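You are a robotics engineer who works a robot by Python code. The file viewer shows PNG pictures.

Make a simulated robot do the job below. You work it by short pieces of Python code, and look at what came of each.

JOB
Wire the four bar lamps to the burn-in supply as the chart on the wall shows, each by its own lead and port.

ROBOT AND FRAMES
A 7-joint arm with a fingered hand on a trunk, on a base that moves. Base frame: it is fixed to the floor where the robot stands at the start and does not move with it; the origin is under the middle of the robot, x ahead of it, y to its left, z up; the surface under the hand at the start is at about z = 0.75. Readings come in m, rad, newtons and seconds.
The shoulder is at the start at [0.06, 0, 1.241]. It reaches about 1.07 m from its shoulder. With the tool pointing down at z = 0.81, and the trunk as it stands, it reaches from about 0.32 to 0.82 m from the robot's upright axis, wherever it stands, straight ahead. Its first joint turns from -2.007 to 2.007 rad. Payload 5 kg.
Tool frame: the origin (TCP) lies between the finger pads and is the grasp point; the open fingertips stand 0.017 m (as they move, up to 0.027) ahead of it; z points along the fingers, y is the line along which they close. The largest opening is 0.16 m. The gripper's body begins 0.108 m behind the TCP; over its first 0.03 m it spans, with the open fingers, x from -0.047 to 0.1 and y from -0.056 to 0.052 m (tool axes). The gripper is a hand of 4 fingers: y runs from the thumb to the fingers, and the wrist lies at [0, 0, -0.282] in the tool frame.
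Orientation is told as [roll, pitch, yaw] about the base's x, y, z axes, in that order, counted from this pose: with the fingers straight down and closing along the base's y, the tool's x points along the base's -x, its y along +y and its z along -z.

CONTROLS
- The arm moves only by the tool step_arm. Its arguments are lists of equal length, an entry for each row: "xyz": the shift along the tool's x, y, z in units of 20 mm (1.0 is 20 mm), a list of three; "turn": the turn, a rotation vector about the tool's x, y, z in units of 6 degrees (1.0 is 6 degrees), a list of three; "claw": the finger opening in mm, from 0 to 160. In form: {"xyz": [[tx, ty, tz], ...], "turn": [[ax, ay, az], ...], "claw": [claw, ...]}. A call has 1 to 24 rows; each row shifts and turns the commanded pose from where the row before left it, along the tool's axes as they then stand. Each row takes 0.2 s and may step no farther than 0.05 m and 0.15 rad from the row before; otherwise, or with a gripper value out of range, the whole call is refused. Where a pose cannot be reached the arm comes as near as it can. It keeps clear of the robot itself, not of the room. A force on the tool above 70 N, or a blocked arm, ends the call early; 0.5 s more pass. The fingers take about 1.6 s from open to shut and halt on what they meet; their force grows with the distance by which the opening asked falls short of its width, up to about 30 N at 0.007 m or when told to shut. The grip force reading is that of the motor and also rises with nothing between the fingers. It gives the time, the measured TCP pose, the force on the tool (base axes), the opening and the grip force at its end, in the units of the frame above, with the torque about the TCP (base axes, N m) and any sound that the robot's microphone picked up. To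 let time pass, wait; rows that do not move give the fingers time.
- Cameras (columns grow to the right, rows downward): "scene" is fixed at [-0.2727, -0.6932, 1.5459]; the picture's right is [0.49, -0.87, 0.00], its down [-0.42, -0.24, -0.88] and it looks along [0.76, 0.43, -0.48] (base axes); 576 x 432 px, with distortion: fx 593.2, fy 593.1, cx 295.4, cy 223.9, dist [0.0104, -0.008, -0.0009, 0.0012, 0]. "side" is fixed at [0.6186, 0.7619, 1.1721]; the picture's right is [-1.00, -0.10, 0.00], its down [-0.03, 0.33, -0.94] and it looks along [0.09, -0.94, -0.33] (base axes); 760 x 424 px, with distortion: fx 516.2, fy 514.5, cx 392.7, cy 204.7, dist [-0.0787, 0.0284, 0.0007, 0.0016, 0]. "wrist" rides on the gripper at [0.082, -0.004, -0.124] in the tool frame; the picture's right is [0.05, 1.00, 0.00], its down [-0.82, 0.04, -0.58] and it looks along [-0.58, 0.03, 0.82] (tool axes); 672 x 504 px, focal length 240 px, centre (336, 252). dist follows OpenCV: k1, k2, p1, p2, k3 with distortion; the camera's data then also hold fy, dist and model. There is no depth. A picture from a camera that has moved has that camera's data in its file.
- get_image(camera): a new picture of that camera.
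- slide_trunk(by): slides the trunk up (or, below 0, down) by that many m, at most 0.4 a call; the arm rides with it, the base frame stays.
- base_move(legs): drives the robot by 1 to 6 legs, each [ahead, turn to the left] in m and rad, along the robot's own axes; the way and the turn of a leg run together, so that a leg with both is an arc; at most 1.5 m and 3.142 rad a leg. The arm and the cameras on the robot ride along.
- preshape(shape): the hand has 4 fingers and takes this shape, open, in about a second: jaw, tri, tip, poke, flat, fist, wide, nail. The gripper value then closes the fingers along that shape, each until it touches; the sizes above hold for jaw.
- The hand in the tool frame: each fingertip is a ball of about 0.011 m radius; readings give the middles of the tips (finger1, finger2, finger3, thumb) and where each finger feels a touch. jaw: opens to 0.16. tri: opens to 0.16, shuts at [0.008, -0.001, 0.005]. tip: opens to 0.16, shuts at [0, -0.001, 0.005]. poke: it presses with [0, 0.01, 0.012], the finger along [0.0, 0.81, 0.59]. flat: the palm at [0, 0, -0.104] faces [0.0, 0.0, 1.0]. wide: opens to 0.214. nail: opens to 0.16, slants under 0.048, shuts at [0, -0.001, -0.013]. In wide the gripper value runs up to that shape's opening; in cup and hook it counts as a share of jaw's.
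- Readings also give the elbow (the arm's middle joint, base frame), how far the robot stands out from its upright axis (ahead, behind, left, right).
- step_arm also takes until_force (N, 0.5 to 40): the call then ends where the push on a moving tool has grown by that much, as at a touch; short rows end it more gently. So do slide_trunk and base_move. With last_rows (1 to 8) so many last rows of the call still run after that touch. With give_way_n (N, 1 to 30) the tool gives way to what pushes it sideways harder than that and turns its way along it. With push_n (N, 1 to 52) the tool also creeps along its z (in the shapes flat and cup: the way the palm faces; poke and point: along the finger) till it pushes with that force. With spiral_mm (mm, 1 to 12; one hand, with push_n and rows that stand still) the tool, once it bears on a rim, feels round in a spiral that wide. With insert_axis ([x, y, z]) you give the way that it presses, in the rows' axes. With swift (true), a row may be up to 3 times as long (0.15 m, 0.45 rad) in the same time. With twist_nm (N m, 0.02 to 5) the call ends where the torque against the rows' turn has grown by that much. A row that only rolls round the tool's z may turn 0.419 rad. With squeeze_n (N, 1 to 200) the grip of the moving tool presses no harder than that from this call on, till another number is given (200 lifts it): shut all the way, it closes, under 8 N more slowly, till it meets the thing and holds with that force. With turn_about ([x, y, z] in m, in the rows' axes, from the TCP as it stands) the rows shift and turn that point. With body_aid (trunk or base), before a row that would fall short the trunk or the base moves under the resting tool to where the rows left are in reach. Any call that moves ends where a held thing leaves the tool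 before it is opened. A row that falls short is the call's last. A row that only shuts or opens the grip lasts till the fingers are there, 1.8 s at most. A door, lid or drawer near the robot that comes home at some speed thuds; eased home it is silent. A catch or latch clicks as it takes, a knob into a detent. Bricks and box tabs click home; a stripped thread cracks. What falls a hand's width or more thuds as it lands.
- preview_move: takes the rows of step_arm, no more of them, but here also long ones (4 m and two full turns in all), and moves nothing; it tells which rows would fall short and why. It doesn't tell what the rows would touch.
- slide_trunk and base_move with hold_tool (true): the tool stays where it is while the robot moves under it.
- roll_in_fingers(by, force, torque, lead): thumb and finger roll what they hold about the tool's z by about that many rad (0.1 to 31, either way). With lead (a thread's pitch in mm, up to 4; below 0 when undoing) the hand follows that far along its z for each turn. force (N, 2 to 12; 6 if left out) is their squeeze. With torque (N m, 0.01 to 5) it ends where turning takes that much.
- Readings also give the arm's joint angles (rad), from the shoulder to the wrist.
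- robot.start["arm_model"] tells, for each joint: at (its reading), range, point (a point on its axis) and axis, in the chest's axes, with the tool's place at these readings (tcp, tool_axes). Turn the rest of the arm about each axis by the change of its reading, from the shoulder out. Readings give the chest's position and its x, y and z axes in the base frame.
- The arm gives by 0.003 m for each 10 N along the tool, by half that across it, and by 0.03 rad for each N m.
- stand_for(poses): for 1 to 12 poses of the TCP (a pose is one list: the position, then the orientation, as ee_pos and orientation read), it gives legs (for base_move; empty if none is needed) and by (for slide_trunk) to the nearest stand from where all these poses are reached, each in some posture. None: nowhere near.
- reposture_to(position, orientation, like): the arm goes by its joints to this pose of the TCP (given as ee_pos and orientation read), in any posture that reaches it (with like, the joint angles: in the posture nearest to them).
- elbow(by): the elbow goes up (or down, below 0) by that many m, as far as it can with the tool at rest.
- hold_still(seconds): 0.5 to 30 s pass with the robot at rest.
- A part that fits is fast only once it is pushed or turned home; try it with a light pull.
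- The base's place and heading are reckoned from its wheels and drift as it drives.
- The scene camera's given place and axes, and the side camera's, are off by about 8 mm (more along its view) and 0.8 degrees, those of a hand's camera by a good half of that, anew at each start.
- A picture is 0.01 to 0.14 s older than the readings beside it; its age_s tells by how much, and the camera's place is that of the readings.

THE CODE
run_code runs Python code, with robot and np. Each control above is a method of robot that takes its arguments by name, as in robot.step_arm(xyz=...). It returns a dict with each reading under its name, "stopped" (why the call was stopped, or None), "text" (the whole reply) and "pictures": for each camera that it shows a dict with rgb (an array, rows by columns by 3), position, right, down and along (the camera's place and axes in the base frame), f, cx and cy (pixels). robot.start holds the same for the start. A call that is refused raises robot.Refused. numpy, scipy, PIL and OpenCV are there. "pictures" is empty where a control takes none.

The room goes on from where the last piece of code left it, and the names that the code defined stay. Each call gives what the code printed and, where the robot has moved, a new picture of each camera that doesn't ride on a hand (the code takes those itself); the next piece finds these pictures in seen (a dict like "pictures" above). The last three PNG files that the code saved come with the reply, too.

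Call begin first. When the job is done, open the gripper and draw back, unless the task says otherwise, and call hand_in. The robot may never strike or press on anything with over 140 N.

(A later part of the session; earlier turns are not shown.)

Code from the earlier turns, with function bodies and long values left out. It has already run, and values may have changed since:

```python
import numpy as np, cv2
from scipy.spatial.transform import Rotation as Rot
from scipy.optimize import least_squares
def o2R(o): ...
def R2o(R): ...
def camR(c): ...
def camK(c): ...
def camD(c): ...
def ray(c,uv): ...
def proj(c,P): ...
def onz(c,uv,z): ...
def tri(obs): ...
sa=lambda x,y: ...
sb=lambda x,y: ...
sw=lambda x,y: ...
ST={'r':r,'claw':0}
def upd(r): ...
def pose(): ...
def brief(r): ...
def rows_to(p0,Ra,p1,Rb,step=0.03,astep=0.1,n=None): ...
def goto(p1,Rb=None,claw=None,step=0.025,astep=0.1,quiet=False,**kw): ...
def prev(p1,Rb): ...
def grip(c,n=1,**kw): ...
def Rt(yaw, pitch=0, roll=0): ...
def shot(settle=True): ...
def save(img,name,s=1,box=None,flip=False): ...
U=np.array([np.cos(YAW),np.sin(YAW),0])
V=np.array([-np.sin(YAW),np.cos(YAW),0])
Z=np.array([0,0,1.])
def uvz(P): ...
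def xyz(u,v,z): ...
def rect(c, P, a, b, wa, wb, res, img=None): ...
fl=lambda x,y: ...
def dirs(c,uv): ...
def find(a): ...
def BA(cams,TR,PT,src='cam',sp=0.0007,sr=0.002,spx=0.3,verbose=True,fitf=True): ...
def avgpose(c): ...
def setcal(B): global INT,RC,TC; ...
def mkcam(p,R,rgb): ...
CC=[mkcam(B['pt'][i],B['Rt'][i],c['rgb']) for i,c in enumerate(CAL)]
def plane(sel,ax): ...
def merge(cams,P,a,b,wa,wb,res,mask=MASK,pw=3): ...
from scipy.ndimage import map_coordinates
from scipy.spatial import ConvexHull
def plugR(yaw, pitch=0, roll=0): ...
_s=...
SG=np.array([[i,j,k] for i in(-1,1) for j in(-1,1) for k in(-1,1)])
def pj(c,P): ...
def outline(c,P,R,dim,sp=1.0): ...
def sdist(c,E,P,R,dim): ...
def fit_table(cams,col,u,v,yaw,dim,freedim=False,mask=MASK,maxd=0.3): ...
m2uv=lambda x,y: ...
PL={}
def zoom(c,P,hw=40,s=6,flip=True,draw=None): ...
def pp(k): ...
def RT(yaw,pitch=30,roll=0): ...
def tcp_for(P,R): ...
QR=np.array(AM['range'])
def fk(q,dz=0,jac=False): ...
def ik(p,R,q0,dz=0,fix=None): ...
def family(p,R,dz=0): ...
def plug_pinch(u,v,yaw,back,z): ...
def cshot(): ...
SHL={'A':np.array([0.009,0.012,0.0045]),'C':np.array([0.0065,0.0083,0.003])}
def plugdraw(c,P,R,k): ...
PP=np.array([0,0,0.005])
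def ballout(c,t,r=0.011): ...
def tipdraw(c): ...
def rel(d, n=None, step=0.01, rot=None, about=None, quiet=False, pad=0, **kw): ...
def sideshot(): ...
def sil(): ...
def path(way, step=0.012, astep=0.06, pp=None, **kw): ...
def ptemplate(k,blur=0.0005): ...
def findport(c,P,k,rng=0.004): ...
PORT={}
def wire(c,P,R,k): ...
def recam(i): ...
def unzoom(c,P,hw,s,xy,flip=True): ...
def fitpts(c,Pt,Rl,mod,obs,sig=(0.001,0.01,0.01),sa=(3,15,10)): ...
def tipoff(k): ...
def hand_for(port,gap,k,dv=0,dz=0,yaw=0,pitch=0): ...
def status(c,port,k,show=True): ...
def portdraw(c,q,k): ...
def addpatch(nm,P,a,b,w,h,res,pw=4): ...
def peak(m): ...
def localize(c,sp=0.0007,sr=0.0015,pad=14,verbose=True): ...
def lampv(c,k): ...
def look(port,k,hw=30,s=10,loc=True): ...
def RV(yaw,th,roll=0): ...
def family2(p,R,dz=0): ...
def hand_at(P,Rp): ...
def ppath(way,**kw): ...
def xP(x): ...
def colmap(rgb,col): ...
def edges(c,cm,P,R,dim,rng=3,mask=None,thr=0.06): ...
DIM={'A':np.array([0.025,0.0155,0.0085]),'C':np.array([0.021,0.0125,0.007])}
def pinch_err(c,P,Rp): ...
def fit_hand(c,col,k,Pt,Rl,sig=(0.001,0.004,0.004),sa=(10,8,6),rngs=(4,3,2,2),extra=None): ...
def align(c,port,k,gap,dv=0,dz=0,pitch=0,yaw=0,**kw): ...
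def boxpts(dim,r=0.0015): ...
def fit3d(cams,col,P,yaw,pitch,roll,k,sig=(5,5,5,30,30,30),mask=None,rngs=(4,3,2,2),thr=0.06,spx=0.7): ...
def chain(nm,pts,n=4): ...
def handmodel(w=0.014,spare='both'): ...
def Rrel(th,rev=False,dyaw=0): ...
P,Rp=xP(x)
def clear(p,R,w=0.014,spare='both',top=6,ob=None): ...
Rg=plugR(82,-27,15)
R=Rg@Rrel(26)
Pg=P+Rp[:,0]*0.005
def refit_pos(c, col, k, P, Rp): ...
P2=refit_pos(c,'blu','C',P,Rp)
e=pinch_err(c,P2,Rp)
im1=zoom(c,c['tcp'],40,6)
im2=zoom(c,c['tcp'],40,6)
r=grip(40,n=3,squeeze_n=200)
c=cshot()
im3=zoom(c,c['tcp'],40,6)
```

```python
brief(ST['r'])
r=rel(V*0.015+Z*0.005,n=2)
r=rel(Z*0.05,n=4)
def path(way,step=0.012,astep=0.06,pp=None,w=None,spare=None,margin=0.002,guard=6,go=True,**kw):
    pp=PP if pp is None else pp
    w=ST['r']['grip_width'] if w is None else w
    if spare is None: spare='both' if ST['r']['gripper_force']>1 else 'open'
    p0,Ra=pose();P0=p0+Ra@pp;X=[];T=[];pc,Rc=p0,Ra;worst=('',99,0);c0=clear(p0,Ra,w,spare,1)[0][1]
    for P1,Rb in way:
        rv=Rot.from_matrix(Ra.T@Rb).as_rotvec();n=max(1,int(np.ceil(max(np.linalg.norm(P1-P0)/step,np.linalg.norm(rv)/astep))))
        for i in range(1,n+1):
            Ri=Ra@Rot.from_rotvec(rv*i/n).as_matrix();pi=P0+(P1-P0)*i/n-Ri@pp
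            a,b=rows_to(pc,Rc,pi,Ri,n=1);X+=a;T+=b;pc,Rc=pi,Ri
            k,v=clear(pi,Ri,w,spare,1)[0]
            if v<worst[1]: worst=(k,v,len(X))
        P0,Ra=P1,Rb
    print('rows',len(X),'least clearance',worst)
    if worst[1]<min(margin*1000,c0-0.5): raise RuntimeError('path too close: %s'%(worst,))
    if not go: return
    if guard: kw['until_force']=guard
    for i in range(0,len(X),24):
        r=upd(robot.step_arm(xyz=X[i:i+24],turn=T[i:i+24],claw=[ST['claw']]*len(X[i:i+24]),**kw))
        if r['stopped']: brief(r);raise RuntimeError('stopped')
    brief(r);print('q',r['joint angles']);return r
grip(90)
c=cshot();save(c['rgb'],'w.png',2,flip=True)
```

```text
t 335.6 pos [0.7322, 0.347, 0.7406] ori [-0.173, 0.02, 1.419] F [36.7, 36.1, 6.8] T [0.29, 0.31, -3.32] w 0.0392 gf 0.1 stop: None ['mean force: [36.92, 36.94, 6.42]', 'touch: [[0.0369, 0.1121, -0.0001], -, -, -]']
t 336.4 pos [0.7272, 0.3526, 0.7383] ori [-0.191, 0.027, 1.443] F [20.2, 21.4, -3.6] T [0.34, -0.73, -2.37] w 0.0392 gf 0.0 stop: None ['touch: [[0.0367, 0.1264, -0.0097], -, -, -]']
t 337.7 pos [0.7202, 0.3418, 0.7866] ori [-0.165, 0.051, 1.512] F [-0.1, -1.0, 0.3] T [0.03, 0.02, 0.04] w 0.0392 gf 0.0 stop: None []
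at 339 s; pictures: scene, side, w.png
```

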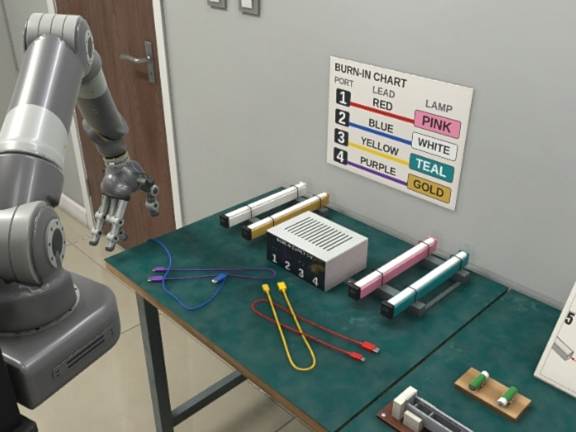

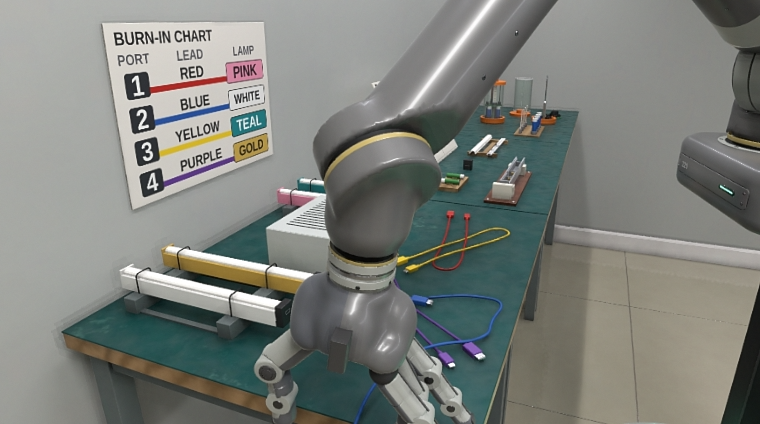

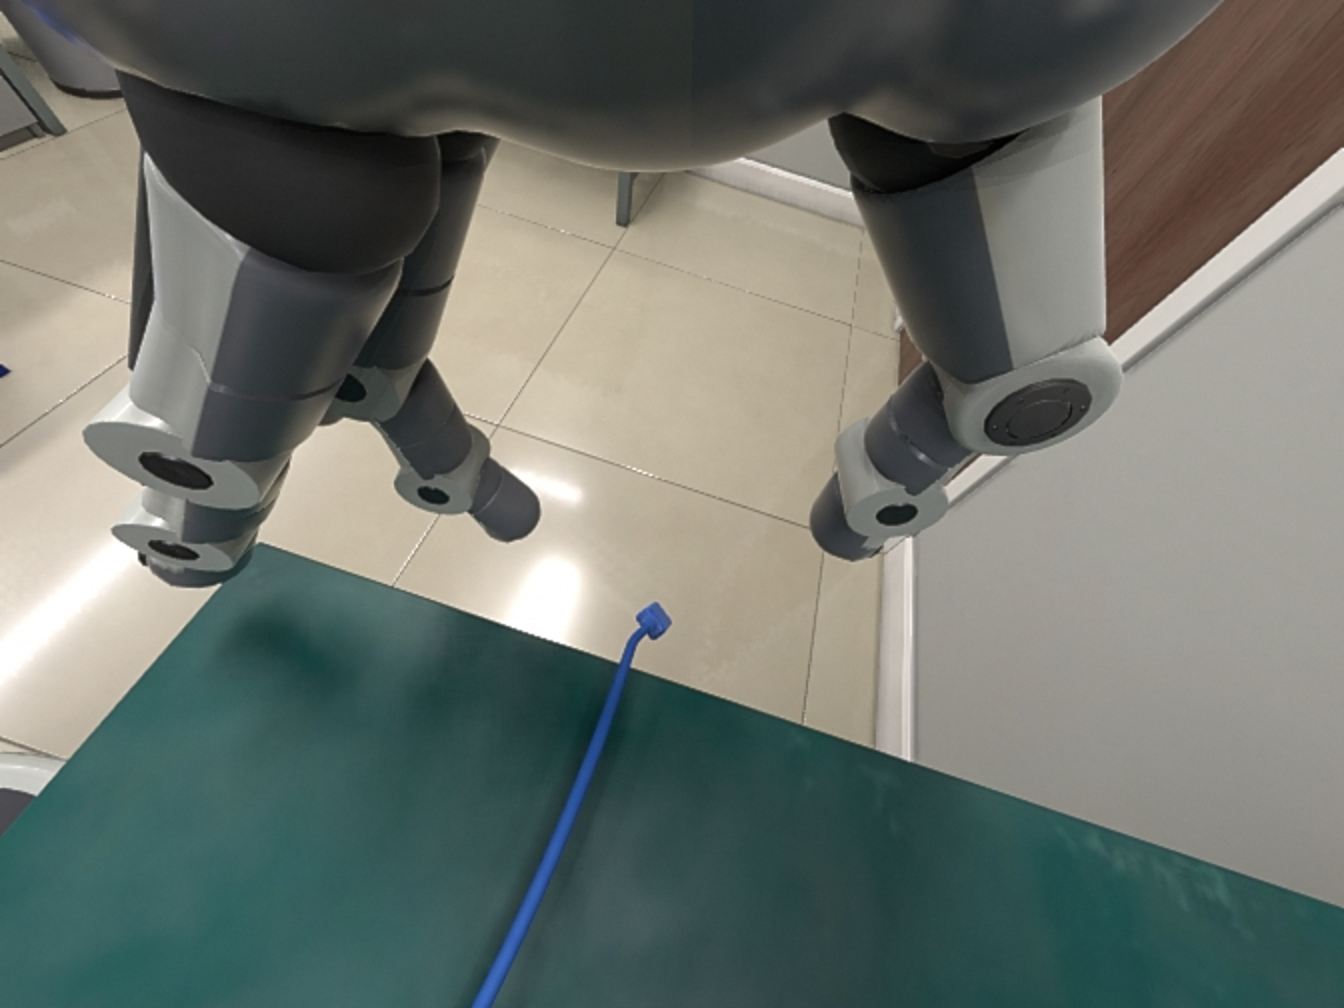

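```python
Pq=xyz(0.607,0.51,0.725);VS=[]
for yaw,th,dz in ((100,-12,0.055),(55,0,0.06),(10,10,0.06),(-25,10,0.06)):
    R=RT(yaw,th);r=path([(Pq+Z*dz,R)],step=0.025,astep=0.12,guard=0);VS.append(cshot())
save(np.hstack([zoom(cc,Pq,45,5) for cc in VS]),'a.png')
```

```text
rows 2 least clearance ('fnail/table', 22.1, 2)
t 340.1 pos [0.7229, 0.3309, 0.7855] ori [0.006, 0.207, 1.478] F [1.7, 0.5, 0.4] T [-0.02, -0.01, 0.0] w 0.0901 gf 0.1 stop: None []
q [-0.555, 1.082, 0.07, 1.131, -0.599, 1.271, -2.679]
rows 7 least clearance ('tnail/table', 20.5, 5)
t 342.4 pos [0.7228, 0.3286, 0.7911] ori [-0.002, -0.003, 0.677] F [0.1, -0.4, 1.2] T [0.0, 0.02, -0.02] w 0.0901 gf 0.2 stop: None []
q [-0.503, 0.967, 0.031, 1.332, -0.297, 0.979, -1.965]
rows 7 least clearance ('tnail/table', 19.6, 7)
t 344.7 pos [0.7225, 0.3276, 0.7877] ori [-0.001, -0.177, -0.099] F [-0.6, 0.3, 0.0] T [0.04, 0.01, -0.01] w 0.0901 gf 0.1 stop: None []
q [-0.719, 0.911, -0.22, 1.503, -0.075, 0.703, -1.143]
rows 6 least clearance ('tnail/table', 18.0, 1)
t 346.7 pos [0.7189, 0.3293, 0.7904] ori [0.002, -0.175, -0.708] F [-0.5, 0.5, -1.1] T [0.01, 0.01, -0.01] w 0.0901 gf 0.1 stop: None []
q [-0.874, 0.988, -0.431, 1.407, 0.037, 0.892, -0.658]
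at 347 s; pictures: scene, side, a.png
```

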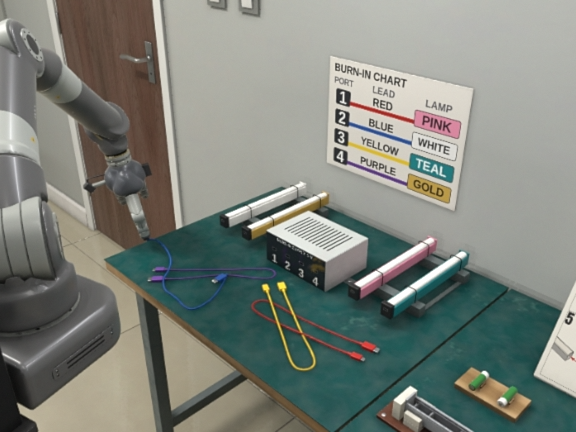

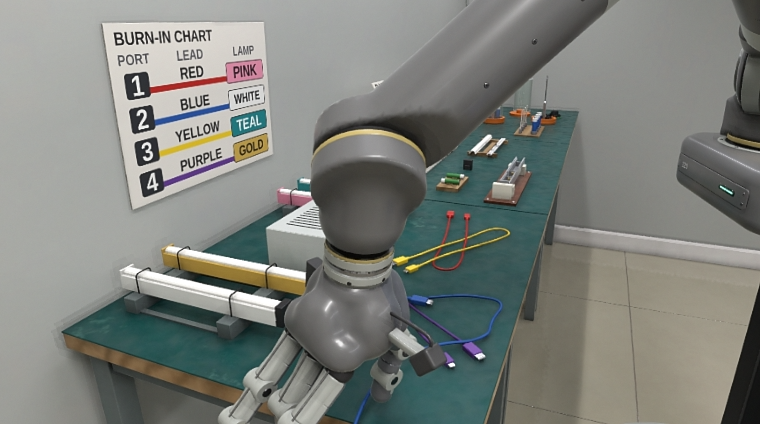

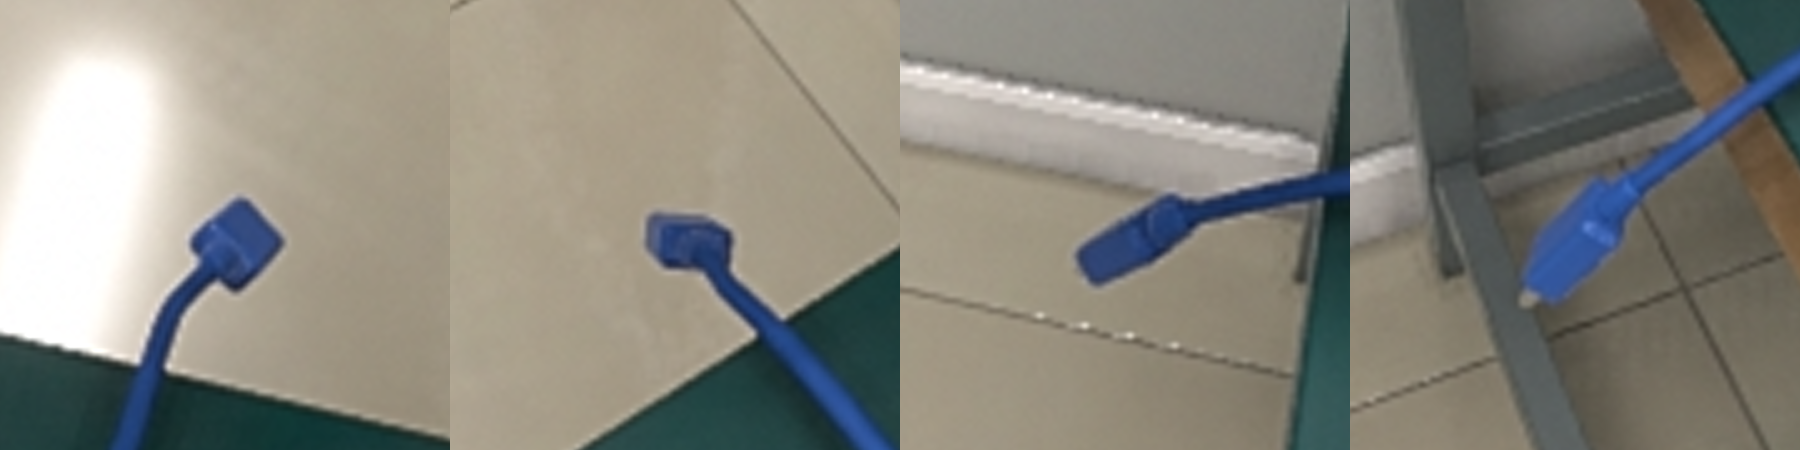

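```python
Pi,e=tri([(cc,unzoom(cc,Pq,45,5,p)) for cc,p in zip(VS,[(240,243),(238,240),(233,242),(222,243)])]);print(uvz(Pi),e)
for ini in ((75,-55,20),(90,-55,35)):
    x=fit3d(VS,'blu',Pi,*ini,'C',rngs=(4,4,3,2,2))
save(np.hstack([zoom(cc,xP(x)[0],25,9,draw=wire(cc,*xP(x),'C')) for cc in VS]),'a.png')
P,Rp=xP(x)
for rev in (False,True):
  for th in (30,40,50,60,70,80):
    R=Rp@Rrel(th,rev);p1=P-Rp[:,0]*0.004-R@PP;print(rev,th,clear(p1,R,0.024,top=3),uvz(p1-R[:,2]*0.282).round(2))
```

```text
[0.6096 0.5096 0.7157] [array([ 0.2, -0.2]), array([-0.1, -0.2]), array([0.5, 0. ]), array([0.1, 0.3])]
blu C [609.1 509.2 717.   74.4 -57.5  18.2] px shifts [-0.5  0.1 -0.2 -0.1 -0.3 -0.   0.1 -0.4] [46, 38, 48, 55] med 0.13
blu C [609.1 509.2 717.   74.4 -57.5  18.2] px shifts [-0.5  0.1 -0.2 -0.1 -0.3 -0.   0.1 -0.4] [46, 38, 48, 55] med 0.13
False 30 [('thumb/table', 0.1), ('tnail/table', 14.4), ('f2/table', 28.0)] [0.72 0.6  0.97]
False 40 [('thumb/table', -5.0), ('tnail/table', 16.6), ('f2/table', 28.2)] [0.7  0.56 0.99]
False 50 [('thumb/table', -9.7), ('tnail/table', 18.8), ('f2/table', 28.4)] [0.67 0.52 1.  ]
False 60 [('thumb/table', -15.2), ('tnail/table', 20.7), ('f2/table', 28.5)] [0.65 0.48 1.  ]
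False 70 [('thumb/table', -17.4), ('tnail/table', 22.4), ('f1in/table', 24.6)] [0.62 0.43 1.  ]
False 80 [('thumb/table', -19.2), ('f1in/table', 17.2), ('tnail/table', 23.9)] [0.59 0.39 0.98]
True 30 [('f3in/table', -25.9), ('f3open/table', -24.1), ('f1open/table', -3.5)] [0.72 0.6  0.97]
True 40 [('f3open/table', -24.6), ('f3in/table', -22.4), ('f1open/table', -9.4)] [0.7  0.56 0.99]
True 50 [('f3in/table', -25.5), ('f3open/table', -24.0), ('f1open/table', -13.6)] [0.67 0.52 1.  ]
True 60 [('f3open/table', -23.6), ('f3in/table', -22.6), ('f1open/table', -18.7)] [0.65 0.48 1.  ]
True 70 [('f3open/table', -25.4), ('f1open/table', -23.0), ('f3in/table', -22.3)] [0.62 0.43 1.  ]
True 80 [('f1open/table', -25.4), ('f3in/table', -24.1), ('f3open/table', -22.7)] [0.59 0.39 0.98]
at 347 s; pictures: a.png
```

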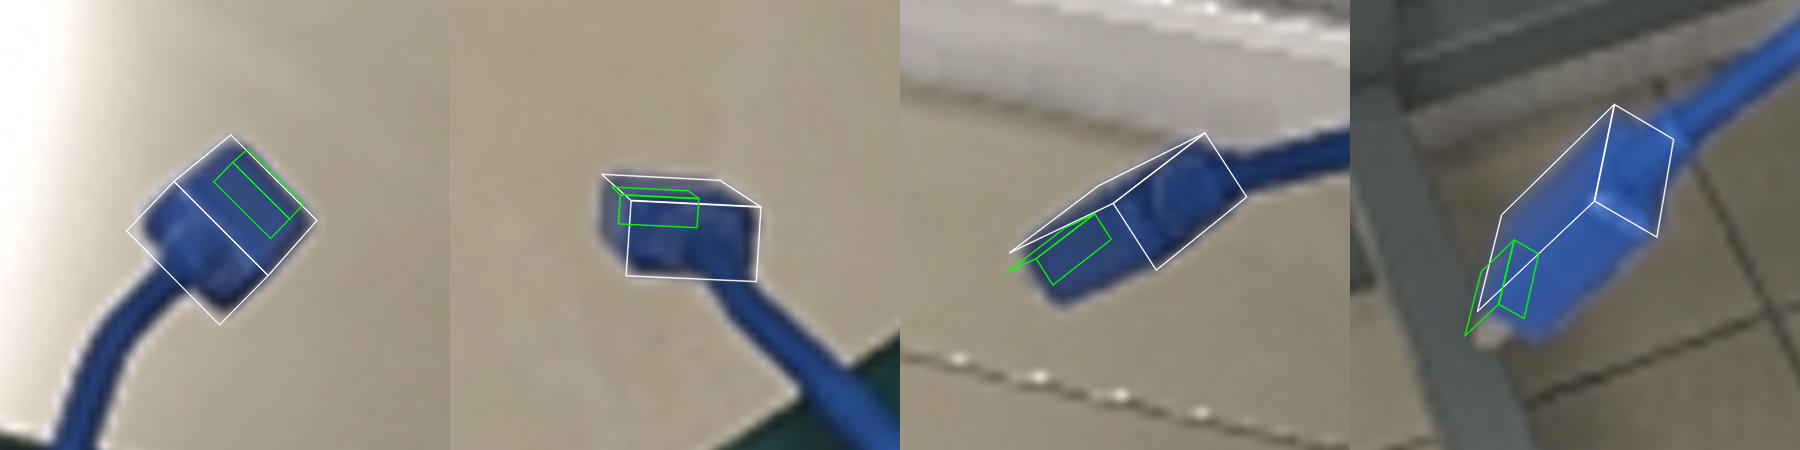

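```python
def grasp_opts(P,Rp,back,revs=(False,True),ths=(20,30,40,50,60,70),mr=12,my=4,w=0.022,spare='both'):
    out={}
    for rev in revs:
        for th in ths:
            best=None
            for dr in np.linspace(-mr,mr,7):
                for dy in (-my,0,my):
                    R=Rp@Rot.from_euler('xz',[dr,dy],degrees=True).as_matrix()@Rrel(th,rev);p1=P-Rp[:,0]*back-R@PP
                    k,v=clear(p1,R,w,spare,1)[0];sc=min(v,5)-0.12*abs(dr)-0.2*abs(dy)
                    if best is None or sc>best[0]: best=(sc,k,v,dr,dy,p1,R)
            out[rev,th]=best;wr=best[5]-best[6][:,2]*0.282
            print('rev',rev,'th',th,best[1:3],'dr',best[3],'dy',best[4],'wrist r %.2f'%np.linalg.norm(wr[:2]-ST['r']['chest position'][:2]),uvz(wr).round(2))
    return out
G=grasp_opts(P,Rp,0.004,revs=(False,),ths=(30,40,50,55))
for k in PORT:
    back=0.019 if len(k)==2 else 0.015
    for rev in (False,True):
        row=[]
        for th in (25,40,55,70):
            R=plugR(0)@Rrel(th,rev);a,b=clear(PORT[k]-U*back-R@PP,R,0.0145 if len(k)==2 else 0.011,'in',1)[0];row.append('%s %5.1f'%(a[:12].ljust(12),b))
        print(k.ljust(5),int(rev),' | '.join(row))
```

```text
rev False th 30 ('thumb/table', 4.6) dr -4.0 dy 0 wrist r 0.85 [0.7  0.61 0.97]
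rev False th 40 ('thumb/table', 5.8) dr -12.0 dy 0 wrist r 0.80 [0.65 0.58 0.99]
rev False th 50 ('thumb/table', 0.3) dr -12.0 dy 0 wrist r 0.75 [0.64 0.54 1.  ]
rev False th 55 ('thumb/table', -1.6) dr -12.0 dy -4 wrist r 0.73 [0.62 0.52 1.01]
p1    0 f3in/gold     -7.5 | f3in/gold     -5.1 | f3in/gold      1.2 | cam/table    -15.1
p1    1 f1in/supply  -19.4 | f1in/supply  -15.4 | f1in/supply  -10.4 | f1in/supply   -3.5
p2    0 f3in/supply   -1.9 | f3in/supply    3.1 | tnail/supply   3.2 | cam/table    -15.1
p2    1 f1in/supply  -19.3 | f1in/supply  -15.3 | f1in/supply  -10.3 | f1in/supply   -3.4
p3    0 f3in/supply  -19.4 | f3in/supply  -15.4 | f3in/supply  -10.4 | cam/table    -15.2
p3    1 f1in/supply   -2.6 | f1in/supply    2.4 | tnail/supply   3.1 | tnail/supply   3.0
p4    0 f3in/supply  -19.3 | f3in/supply  -15.2 | f3in/supply  -10.3 | cam/table    -15.3
p4    1 f1in/pink     -7.3 | f1in/pink     -4.9 | f1in/pink      1.0 | tnail/supply   3.1
white 0 thumb/white    3.2 | fnail/white    1.6 | fnail/white    0.8 | cam/table    -14.8
white 1 f1in/gold    -10.1 | f1in/gold     -3.7 | fnail/white    0.8 | fnail/white    0.7
gold  0 f3in/white   -10.2 | f3in/white    -3.7 | fnail/gold     0.9 | cam/table    -14.9
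gold  1 f1in/supply  -23.6 | f1in/supply  -19.6 | f1in/supply  -14.7 | f1in/supply   -7.8
pink  0 f3in/supply  -22.9 | f3in/supply  -18.8 | f3in/supply  -13.9 | cam/table    -15.5
pink  1 f1in/teal    -10.8 | f1in/teal     -4.4 | f1in/teal      0.7 | fnail/pink     1.3
teal  0 f3in/pink    -10.7 | f3in/pink     -4.3 | f3in/pink      0.8 | cam/table    -15.4
teal  1 thumb/teal     4.6 | fnail/teal     2.8 | fnail/teal     1.8 | fnail/teal     1.6
at 347 s; pictures: none, as the robot has not moved
```

```python
_,_,_,_,_,p1,R=G[False,40];Pg=p1+R@PP
print(prev(p1,R)[:200])
grip(24)
r=path([(Pg-R[:,2]*0.075,R)],step=0.025,astep=0.12,guard=0)
r=path([(Pg-R[:,2]*0.025,R)],step=0.008)
c=cshot();P2=refit_pos(c,'blu','C',P,Rp);e=pinch_err(c,P2,Rp);print(e*1000)
im1=zoom(c,P2,50,6,draw=wire(c,P2,Rp,'C')+tipdraw(c))
r=rel(Rp@(np.array([-0.004,0,0])-e),n=8,until_force=3)
c=cshot();P2=refit_pos(c,'blu','C',P,Rp);e=pinch_err(c,P2,Rp);print(e*1000)
save(np.hstack([im1,zoom(c,P2,50,6,draw=wire(c,P2,Rp,'C')+tipdraw(c))]),'a.png')
```

```text
every row is in reach
fingertips at the last pose, as now bent (base frame): [[0.61, 0.38, 0.756], [0.678, 0.357, 0.722], [0.644, 0.426, 0.737], [0.769, 0.29, 0.719]]
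rows 15 least clearance ('tnail/table', 21.8, 1)
t 352.4 pos [0.7407, 0.3409, 0.7965] ori [0.062, 0.312, 0.946] F [-0.5, -0.2, -0.3] T [0.02, 0.0, 0.0] w 0.0236 gf 0.1 stop: None []
q [-0.564, 1.354, -0.054, 0.567, -0.599, 1.854, -2.55]
rows 7 least clearance ('thumb/table', 13.1, 7)
t 354.9 pos [0.7295, 0.3333, 0.7496] ori [0.057, 0.305, 0.954] F [0.1, 0.6, 0.3] T [0.0, -0.03, -0.02] w 0.0236 gf 0.0 stop: None []
q [-0.559, 1.346, -0.024, 0.709, -0.546, 1.665, -2.457]
shift [0.43 0.75] 54
[-18.8952   4.2516  18.4997]
t 357.3 pos [0.7229, 0.3247, 0.7255] ori [0.057, 0.305, 0.954] F [0.7, -0.9, 0.8] T [-0.01, -0.01, 0.0] w 0.0236 gf 0.1 stop: None []
shift [-0.78 -0.48] 55
[-5.0301 -0.3865 -0.2969]
at 358 s; pictures: scene, side, a.png
```

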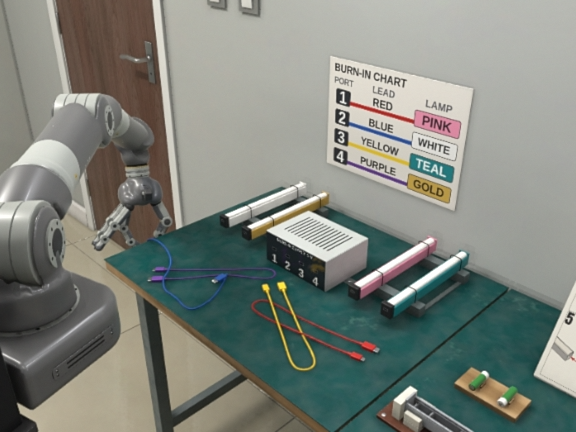

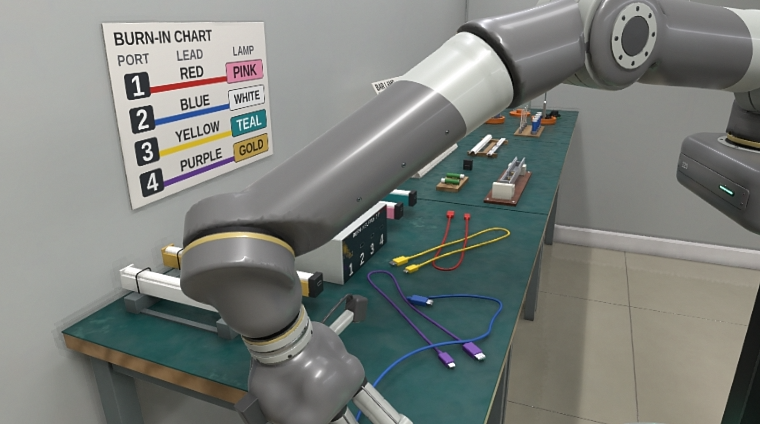

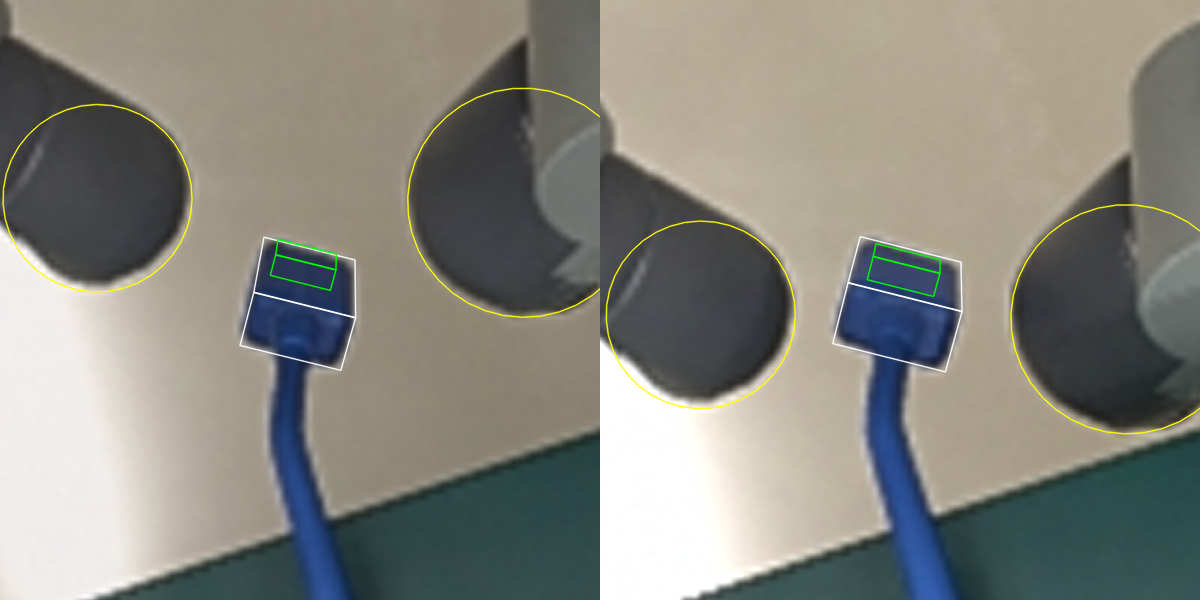

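```python
r=rel(Rp@np.array([0.0008,0.0003,0.0002]),n=1,quiet=True)
c0=cshot();P2=refit_pos(c0,'blu','C',P,Rp);print(pinch_err(c0,P2,Rp)*1000)
r=grip(0,n=3,squeeze_n=10);brief(r)
c=cshot();HP=c0['R'].T@(P2-c0['tcp']);HP[1]=0;HR=Rrel(40).T
im1=zoom(c,c['tcp']+c['R']@PP,30,10,draw=wire(c,c['tcp']+c['R']@HP,c['R']@HR,'C'))
p0,Ra=pose()
r=path([(p0+Ra@PP+V*0.008+Z*0.06,Ra),(xyz(0.62,0.50,0.81),RT(70,25))],step=0.012,astep=0.08)
c=cshot();im2=zoom(c,c['tcp']+c['R']@PP,30,10,draw=wire(c,c['tcp']+c['R']@HP,c['R']@HR,'C'))
save(np.hstack([im1,im2,zoom(c,c['tcp']+c['R']@PP,30,10)]),'a.png')
```

```text
shift [ 0.56 -0.38] 56
[-3.3131 -0.0653 -0.6142]
t 360.9 pos [0.7225, 0.3268, 0.7247] ori [0.057, 0.305, 0.954] F [-0.3, 0.4, -0.8] T [-0.04, 0.01, -0.03] w 0.0098 gf 10.0 stop: None ['mean force: [0.02, 0.12, 0.18]', 'touch: [-, [0.001, 0.006, 0.0063], -, [-0.0015, -0.0088, 0.0036]]']
rows 16 least clearance ('thumb/table', 10.3, 1)
t 366.3 pos [0.7317, 0.313, 0.8154] ori [0.0, -0.437, 0.946] F [-0.8, -0.1, -0.1] T [0.01, 0.03, -0.03] w 0.0098 gf 10.6 stop: None ['touch: [-, [0.0008, 0.005, 0.0063], -, [-0.0003, -0.008, 0.0031]]']
q [-0.148, 0.792, 0.325, 1.756, -0.007, 0.298, -2.321]
at 367 s; pictures: scene, side, a.png
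```

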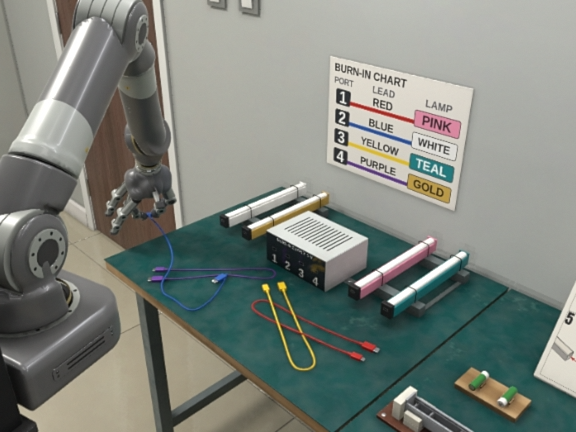

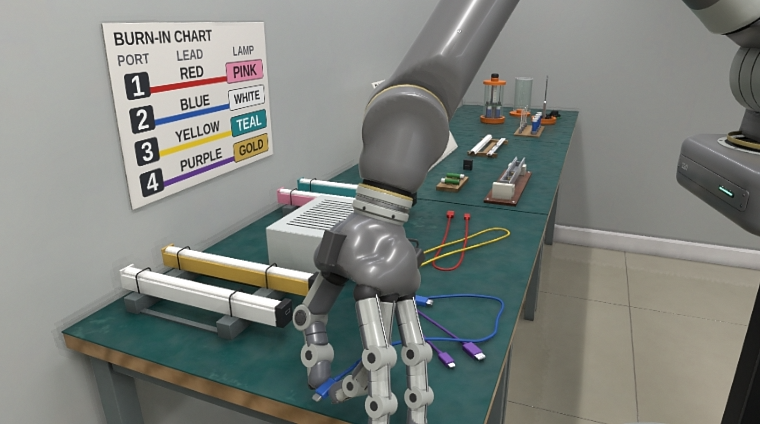

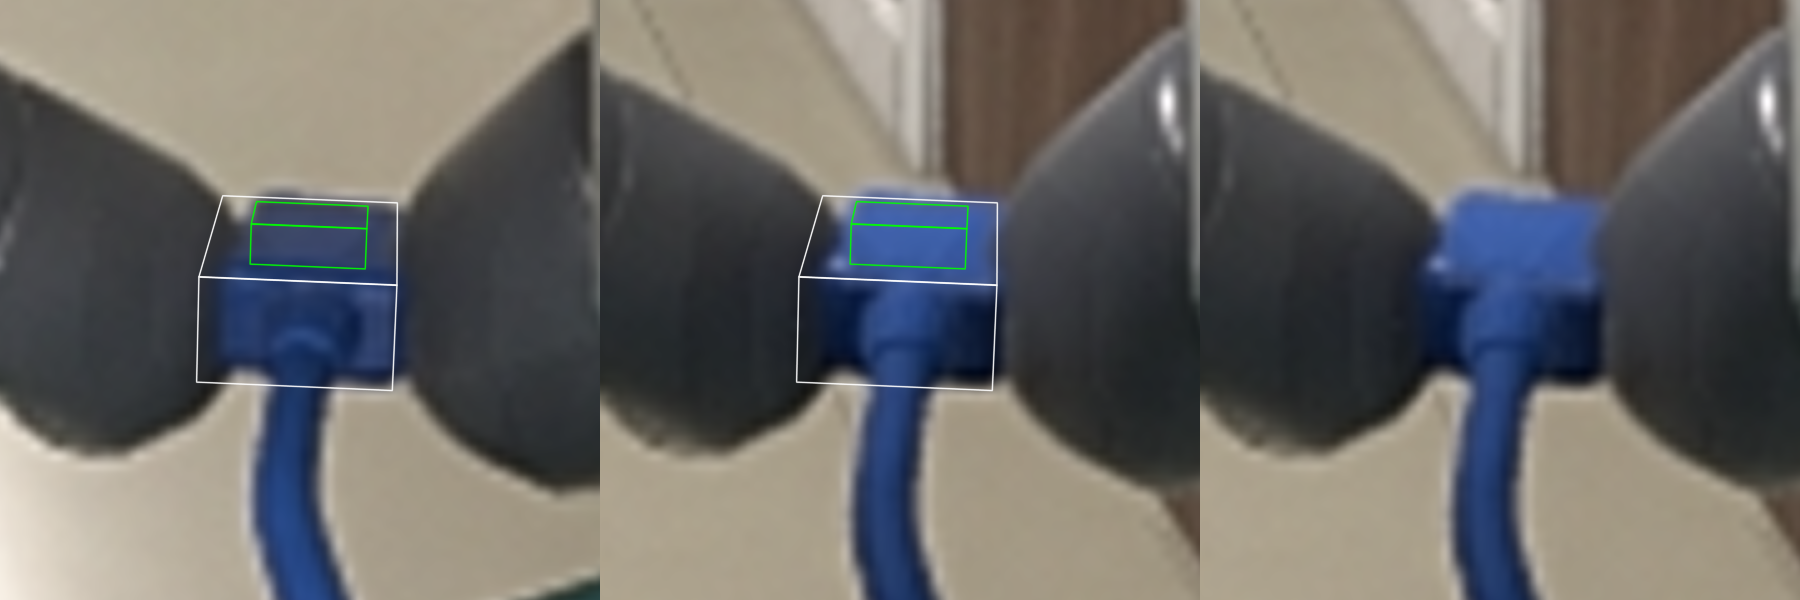

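```python
RR={'r':0.0015}
def boxpts(dim,r=None):
    r=RR['r'] if r is None else r
    return ((SG*(np.array(dim)/2-r))[:,None]+_s[None]*r).reshape(-1,3)
def fitdim(sets,col,k):
    # sets: list of (cams,x)
    n=[len(s[0]) for s in sets];x0=np.concatenate([np.r_[s[1],np.zeros(2*len(s[0]))] for s in sets]+[DIM[k]*1000,[RR['r']*1000]]);x=x0.copy()
    def items(x):
        o=0;RR['r']=x[-1]/1000
        for cams,_ in sets:
            for i,c in enumerate(cams): yield dict(c,cx=c['cx']+x[o+6+2*i],cy=c['cy']+x[o+7+2*i]),xyz(*(x[o:o+3]/1000)),plugR(*x[o+3:o+6]),x[-4:-1]/1000,x[o+6+2*i:o+8+2*i]
            o+=6+2*len(cams)
    for it in range(3):
        Es=[edges(c,colmap(c['rgb'],col),P,R,d,2) for c,P,R,d,_ in items(x)]
        f=lambda x:np.concatenate([np.r_[sdist(c,E,P,R,d),sh] for (c,P,R,d,sh),E in zip(items(x),Es)])
        s=least_squares(lambda d:f(x+d),np.zeros(len(x)),loss='soft_l1',f_scale=0.3);x=x+s.x
    RR['r']=x[-1]/1000;print(x[-4:],np.median(np.abs(s.fun)));return x
VS1=[recam(i) for i in range(VS[0]['id']-11,VS[0]['id']-7)];print([uvz(v['tcp']).round(3) for v in VS1])
xx=fitdim([(VS,x)],'blu','C');print(xx[:6])
```

```text
[array([0.645, 0.509, 0.806]), array([0.657, 0.506, 0.784]), array([0.653, 0.506, 0.791]), array([0.654, 0.506, 0.795])]
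[21.9127 12.5358  7.433   1.6782] 0.11351927674942885
[609.2637 509.2131 716.5751  74.3539 -58.481   19.9962]
at 367 s; pictures: none, as the robot has not moved
```

```python
DIM={'A':np.array([0.026,0.016,0.0085]),'C':np.array([0.022,0.0125,0.0075])};RR['r']=0.0017
ims=[]
for k,i in (('redA',7),('redA',9),('purA',16),('redC',8),('redC',9),('purC',17)):
    xx=PL[k];cs=[cc for cc in CC if np.linalg.norm(cc['position']-xyz(xx[0]/1000,xx[1]/1000,0.755))<0.3 and (xyz(xx[0]/1000,xx[1]/1000,0.755)-cc['position'])@cc['along']>0.05]
    xx=fit_table(CC,k[:3],xx[0]/1000,xx[1]/1000,xx[2],DIM[k[3]]);PL[k]=xx;Pc,Rq,d=pp(k)
    zt=(SHL[k[3]][2]/2);im=rect(CC[i],Pc+Rq[:,0]*(d[0]/2+0.002)+Z*zt,Rq[:,0],-Rq[:,1],0.03,0.024,0.00005).copy()
    for mm in range(0,12,2): cv2.line(im,(300-40+mm*20,0),(300-40+mm*20,60),(255,255,0),1)
    for mm in (-6,-4,4,6): cv2.line(im,(540,240+mm*20),(600,240+mm*20),(255,255,0),1)
    ims.append(im[:480,:600])
save(np.vstack([np.hstack(ims[:3]),np.hstack(ims[3:])]),'a.png')
```

```text
red [ 679.5202 -198.0821  -79.1079   25.9944   15.998     8.5008   -0.0523] views 3 med 0.19
red [ 679.5236 -198.0847  -79.0898   25.9944   15.998     8.5009   -0.0606] views 3 med 0.2
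pur [512.5632 302.6875 137.3     25.9954  14.7443   8.4991   2.6686] views 3 med 0.25
red [ 639.8851 -197.4304  -78.6662   21.9927   12.8099    7.4987    0.4427] views 3 med 0.19
red [ 639.8838 -197.4286  -78.6557   21.9927   12.8064    7.4986    0.4436] views 3 med 0.19
pur [539.7908 334.7975 136.4382  21.9964  12.5006   6.7105   1.9392] views 4 med 0.26
at 367 s; pictures: a.png
```

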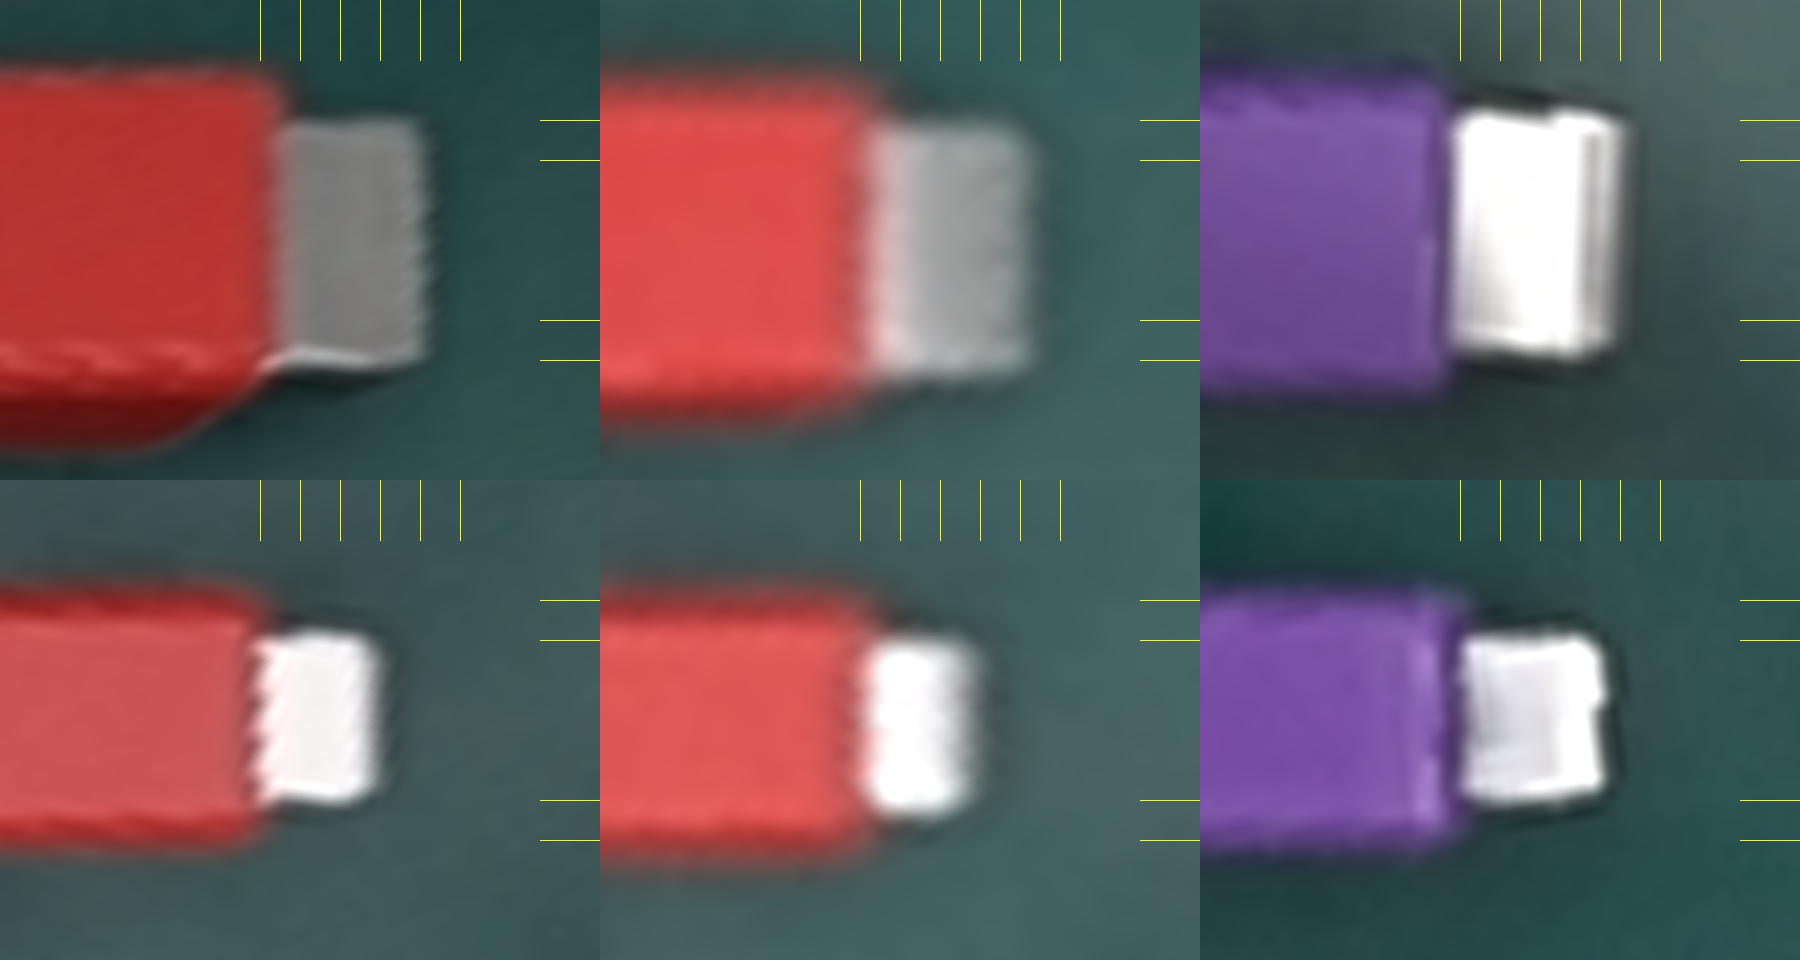

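```python
SHL={'A':np.array([0.008,0.012,0.0045]),'C':np.array([0.006,0.0084,0.003])}
def edges(c,cm,P,R,dim,rng=3,mask=None,thr=0.06):
    q,n=outline(c,P,R,dim,0.6);s=np.arange(-rng-2,rng+2.01,0.25);G=q[:,None]+n[:,None]*s[None,:,None]
    val=map_coordinates(cm,[G[...,1],G[...,0]],order=1,mode='nearest');E=[]
    rgb=np.stack([map_coordinates(c['rgb'][...,k].astype('f4'),[G[...,1],G[...,0]],order=1,mode='nearest') for k in range(3)],-1)
    k_='A' if dim[0]>0.024 else 'C'
    bo=pj(c,P+np.outer(-dim[0]/2-np.linspace(0,0.02,12),R[:,0]));rb=0.0036*c['f']/np.linalg.norm(P-c['position'])
    toward=(c['position']-P)@R[:,0]>0
    sh=pj(c,P+R[:,0]*(dim[0]+SHL[k_][0])/2+(SG*SHL[k_]/2)@R.T);eq=ConvexHull(sh).equations
    balls=[]
    if c.get('tips') is not None:
        for i,r_ in((1,0.0102),(3,0.0122)):
            Pb=c['tcp']+c['R']@c['tips'][i];balls.append((pj(c,Pb)[0],r_*c['f']/((Pb-c['position'])@c['along'])+0.8))
    for i in range(len(q)):
        if not(3<q[i,0]<668 and 3<q[i,1]<500): continue
        if mask is not None and mask[int(q[i,1]),int(q[i,0])]==0: continue
        if np.linalg.norm(bo-q[i],axis=1).min()<rb: continue
        if toward and (eq[:,:2]@q[i]+eq[:,2]).max()<1: continue
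        if any(np.linalg.norm(q[i]-b)<r_ for b,r_ in balls): continue
        g=-np.gradient(val[i]);g=np.convolve(g,np.ones(5)/5,'same');k=8+g[8:-8].argmax()
        if val[i,k-6]-val[i,k+6]<thr or k==8 or k==len(s)-9: continue
        a,b=rgb[i,k-6],rgb[i,k+6];t=(rgb[i,k-6:k+7]-b)@(a-b)/((a-b)@(a-b))
        E.append(q[i]+n[i]*(s[k-6]+0.25*(t.clip(0,1).sum()-0.5)))
    return np.array(E).reshape(-1,2)
def rwire(c,P,R,k):
    L,Wd,H=DIM[k];r=RR['r']*0.3
    out=[(outline(c,P,R,DIM[k])[0],(255,255,255),True)]
    out.append((pj(c,P+np.array([[-L/2+r,Wd/2-.001,H/2-r],[-L/2+r,-Wd/2+.001,H/2-r]])@R.T),(255,255,255),False))
    q=pj(c,P+R[:,0]*(L+SHL[k][0])/2+(SG*SHL[k]/2)@R.T);out.append((q[[1,5,7,3]],(0,255,0),False))
    return out
def inhand(c,k,hw=25,s=12,port=None):
    d=rwire(c,c['tcp']+c['R']@HP,c['R']@HR,k)
    if port: d+=portdraw(c,PORT[port],k)
    return np.hstack([zoom(c,c['tcp']+c['R']@(PP+HR[:,0]*0.006),hw,s,flip=FLIP,draw=d),zoom(c,c['tcp']+c['R']@(PP+HR[:,0]*0.006),hw,s,flip=FLIP)])
FLIP=True
HP,HR=fit_hand(c,'blu','C',HP,HR,rngs=(3,2,2));im1=inhand(c,'C');print(Rot.from_matrix(Rrel(0).T@HR.T).as_euler('ZYX',degrees=True))
r=ppath([((0.66,0.41,0.81),30),((0.71,0.3643,0.7958),0)],step=0.012,astep=0.08)
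c=localize(cshot());HP,HR=fit_hand(c,'blu','C',HP,HR,rngs=(3,2,2));e,Rw,q=status(c,'white','C')
save(np.vstack([im1,inhand(c,'C',port='white')]),'a.png')
```

```text
hand fit d [-0.1 -1.4  0.2 -2.1 -0.6 -4.2] 41 med 0.1
[ -2.5099 -39.4114  -2.6836]
rows 16 least clearance ('f1in/table', 18.6, 16)
t 373.8 pos [0.7726, 0.1632, 0.7988] ori [0.048, -0.69, -0.23] F [-0.2, 0.0, 0.6] T [0.02, -0.03, 0.01] w 0.0099 gf 10.0 stop: None ['touch: [-, [0.0, 0.0055, 0.0062], -, [-0.0008, -0.0069, 0.0028]]']
q [-0.403, 0.778, 0.002, 1.969, 1.148, -0.471, -1.934]
loc ['d1', 'p1', 'd2', 't', 'gold', 'ch', 'ch', 'ch', 'ch', 'ch', 'ch'] shift uvz [0.51 0.65 0.43] rms px 0.14
hand fit d [-0.   0.4  0.4  0.8 -1.7 -0.9] 41 med 0.08
port score 0.58 off [ 0.     -0.0997 -0.1072] tip-port mm [-33.738    0.4591   1.5871] yaw,pitch(down+),roll [-0.8 -1.8  0.9]
at 374 s; pictures: scene, side, a.png
```

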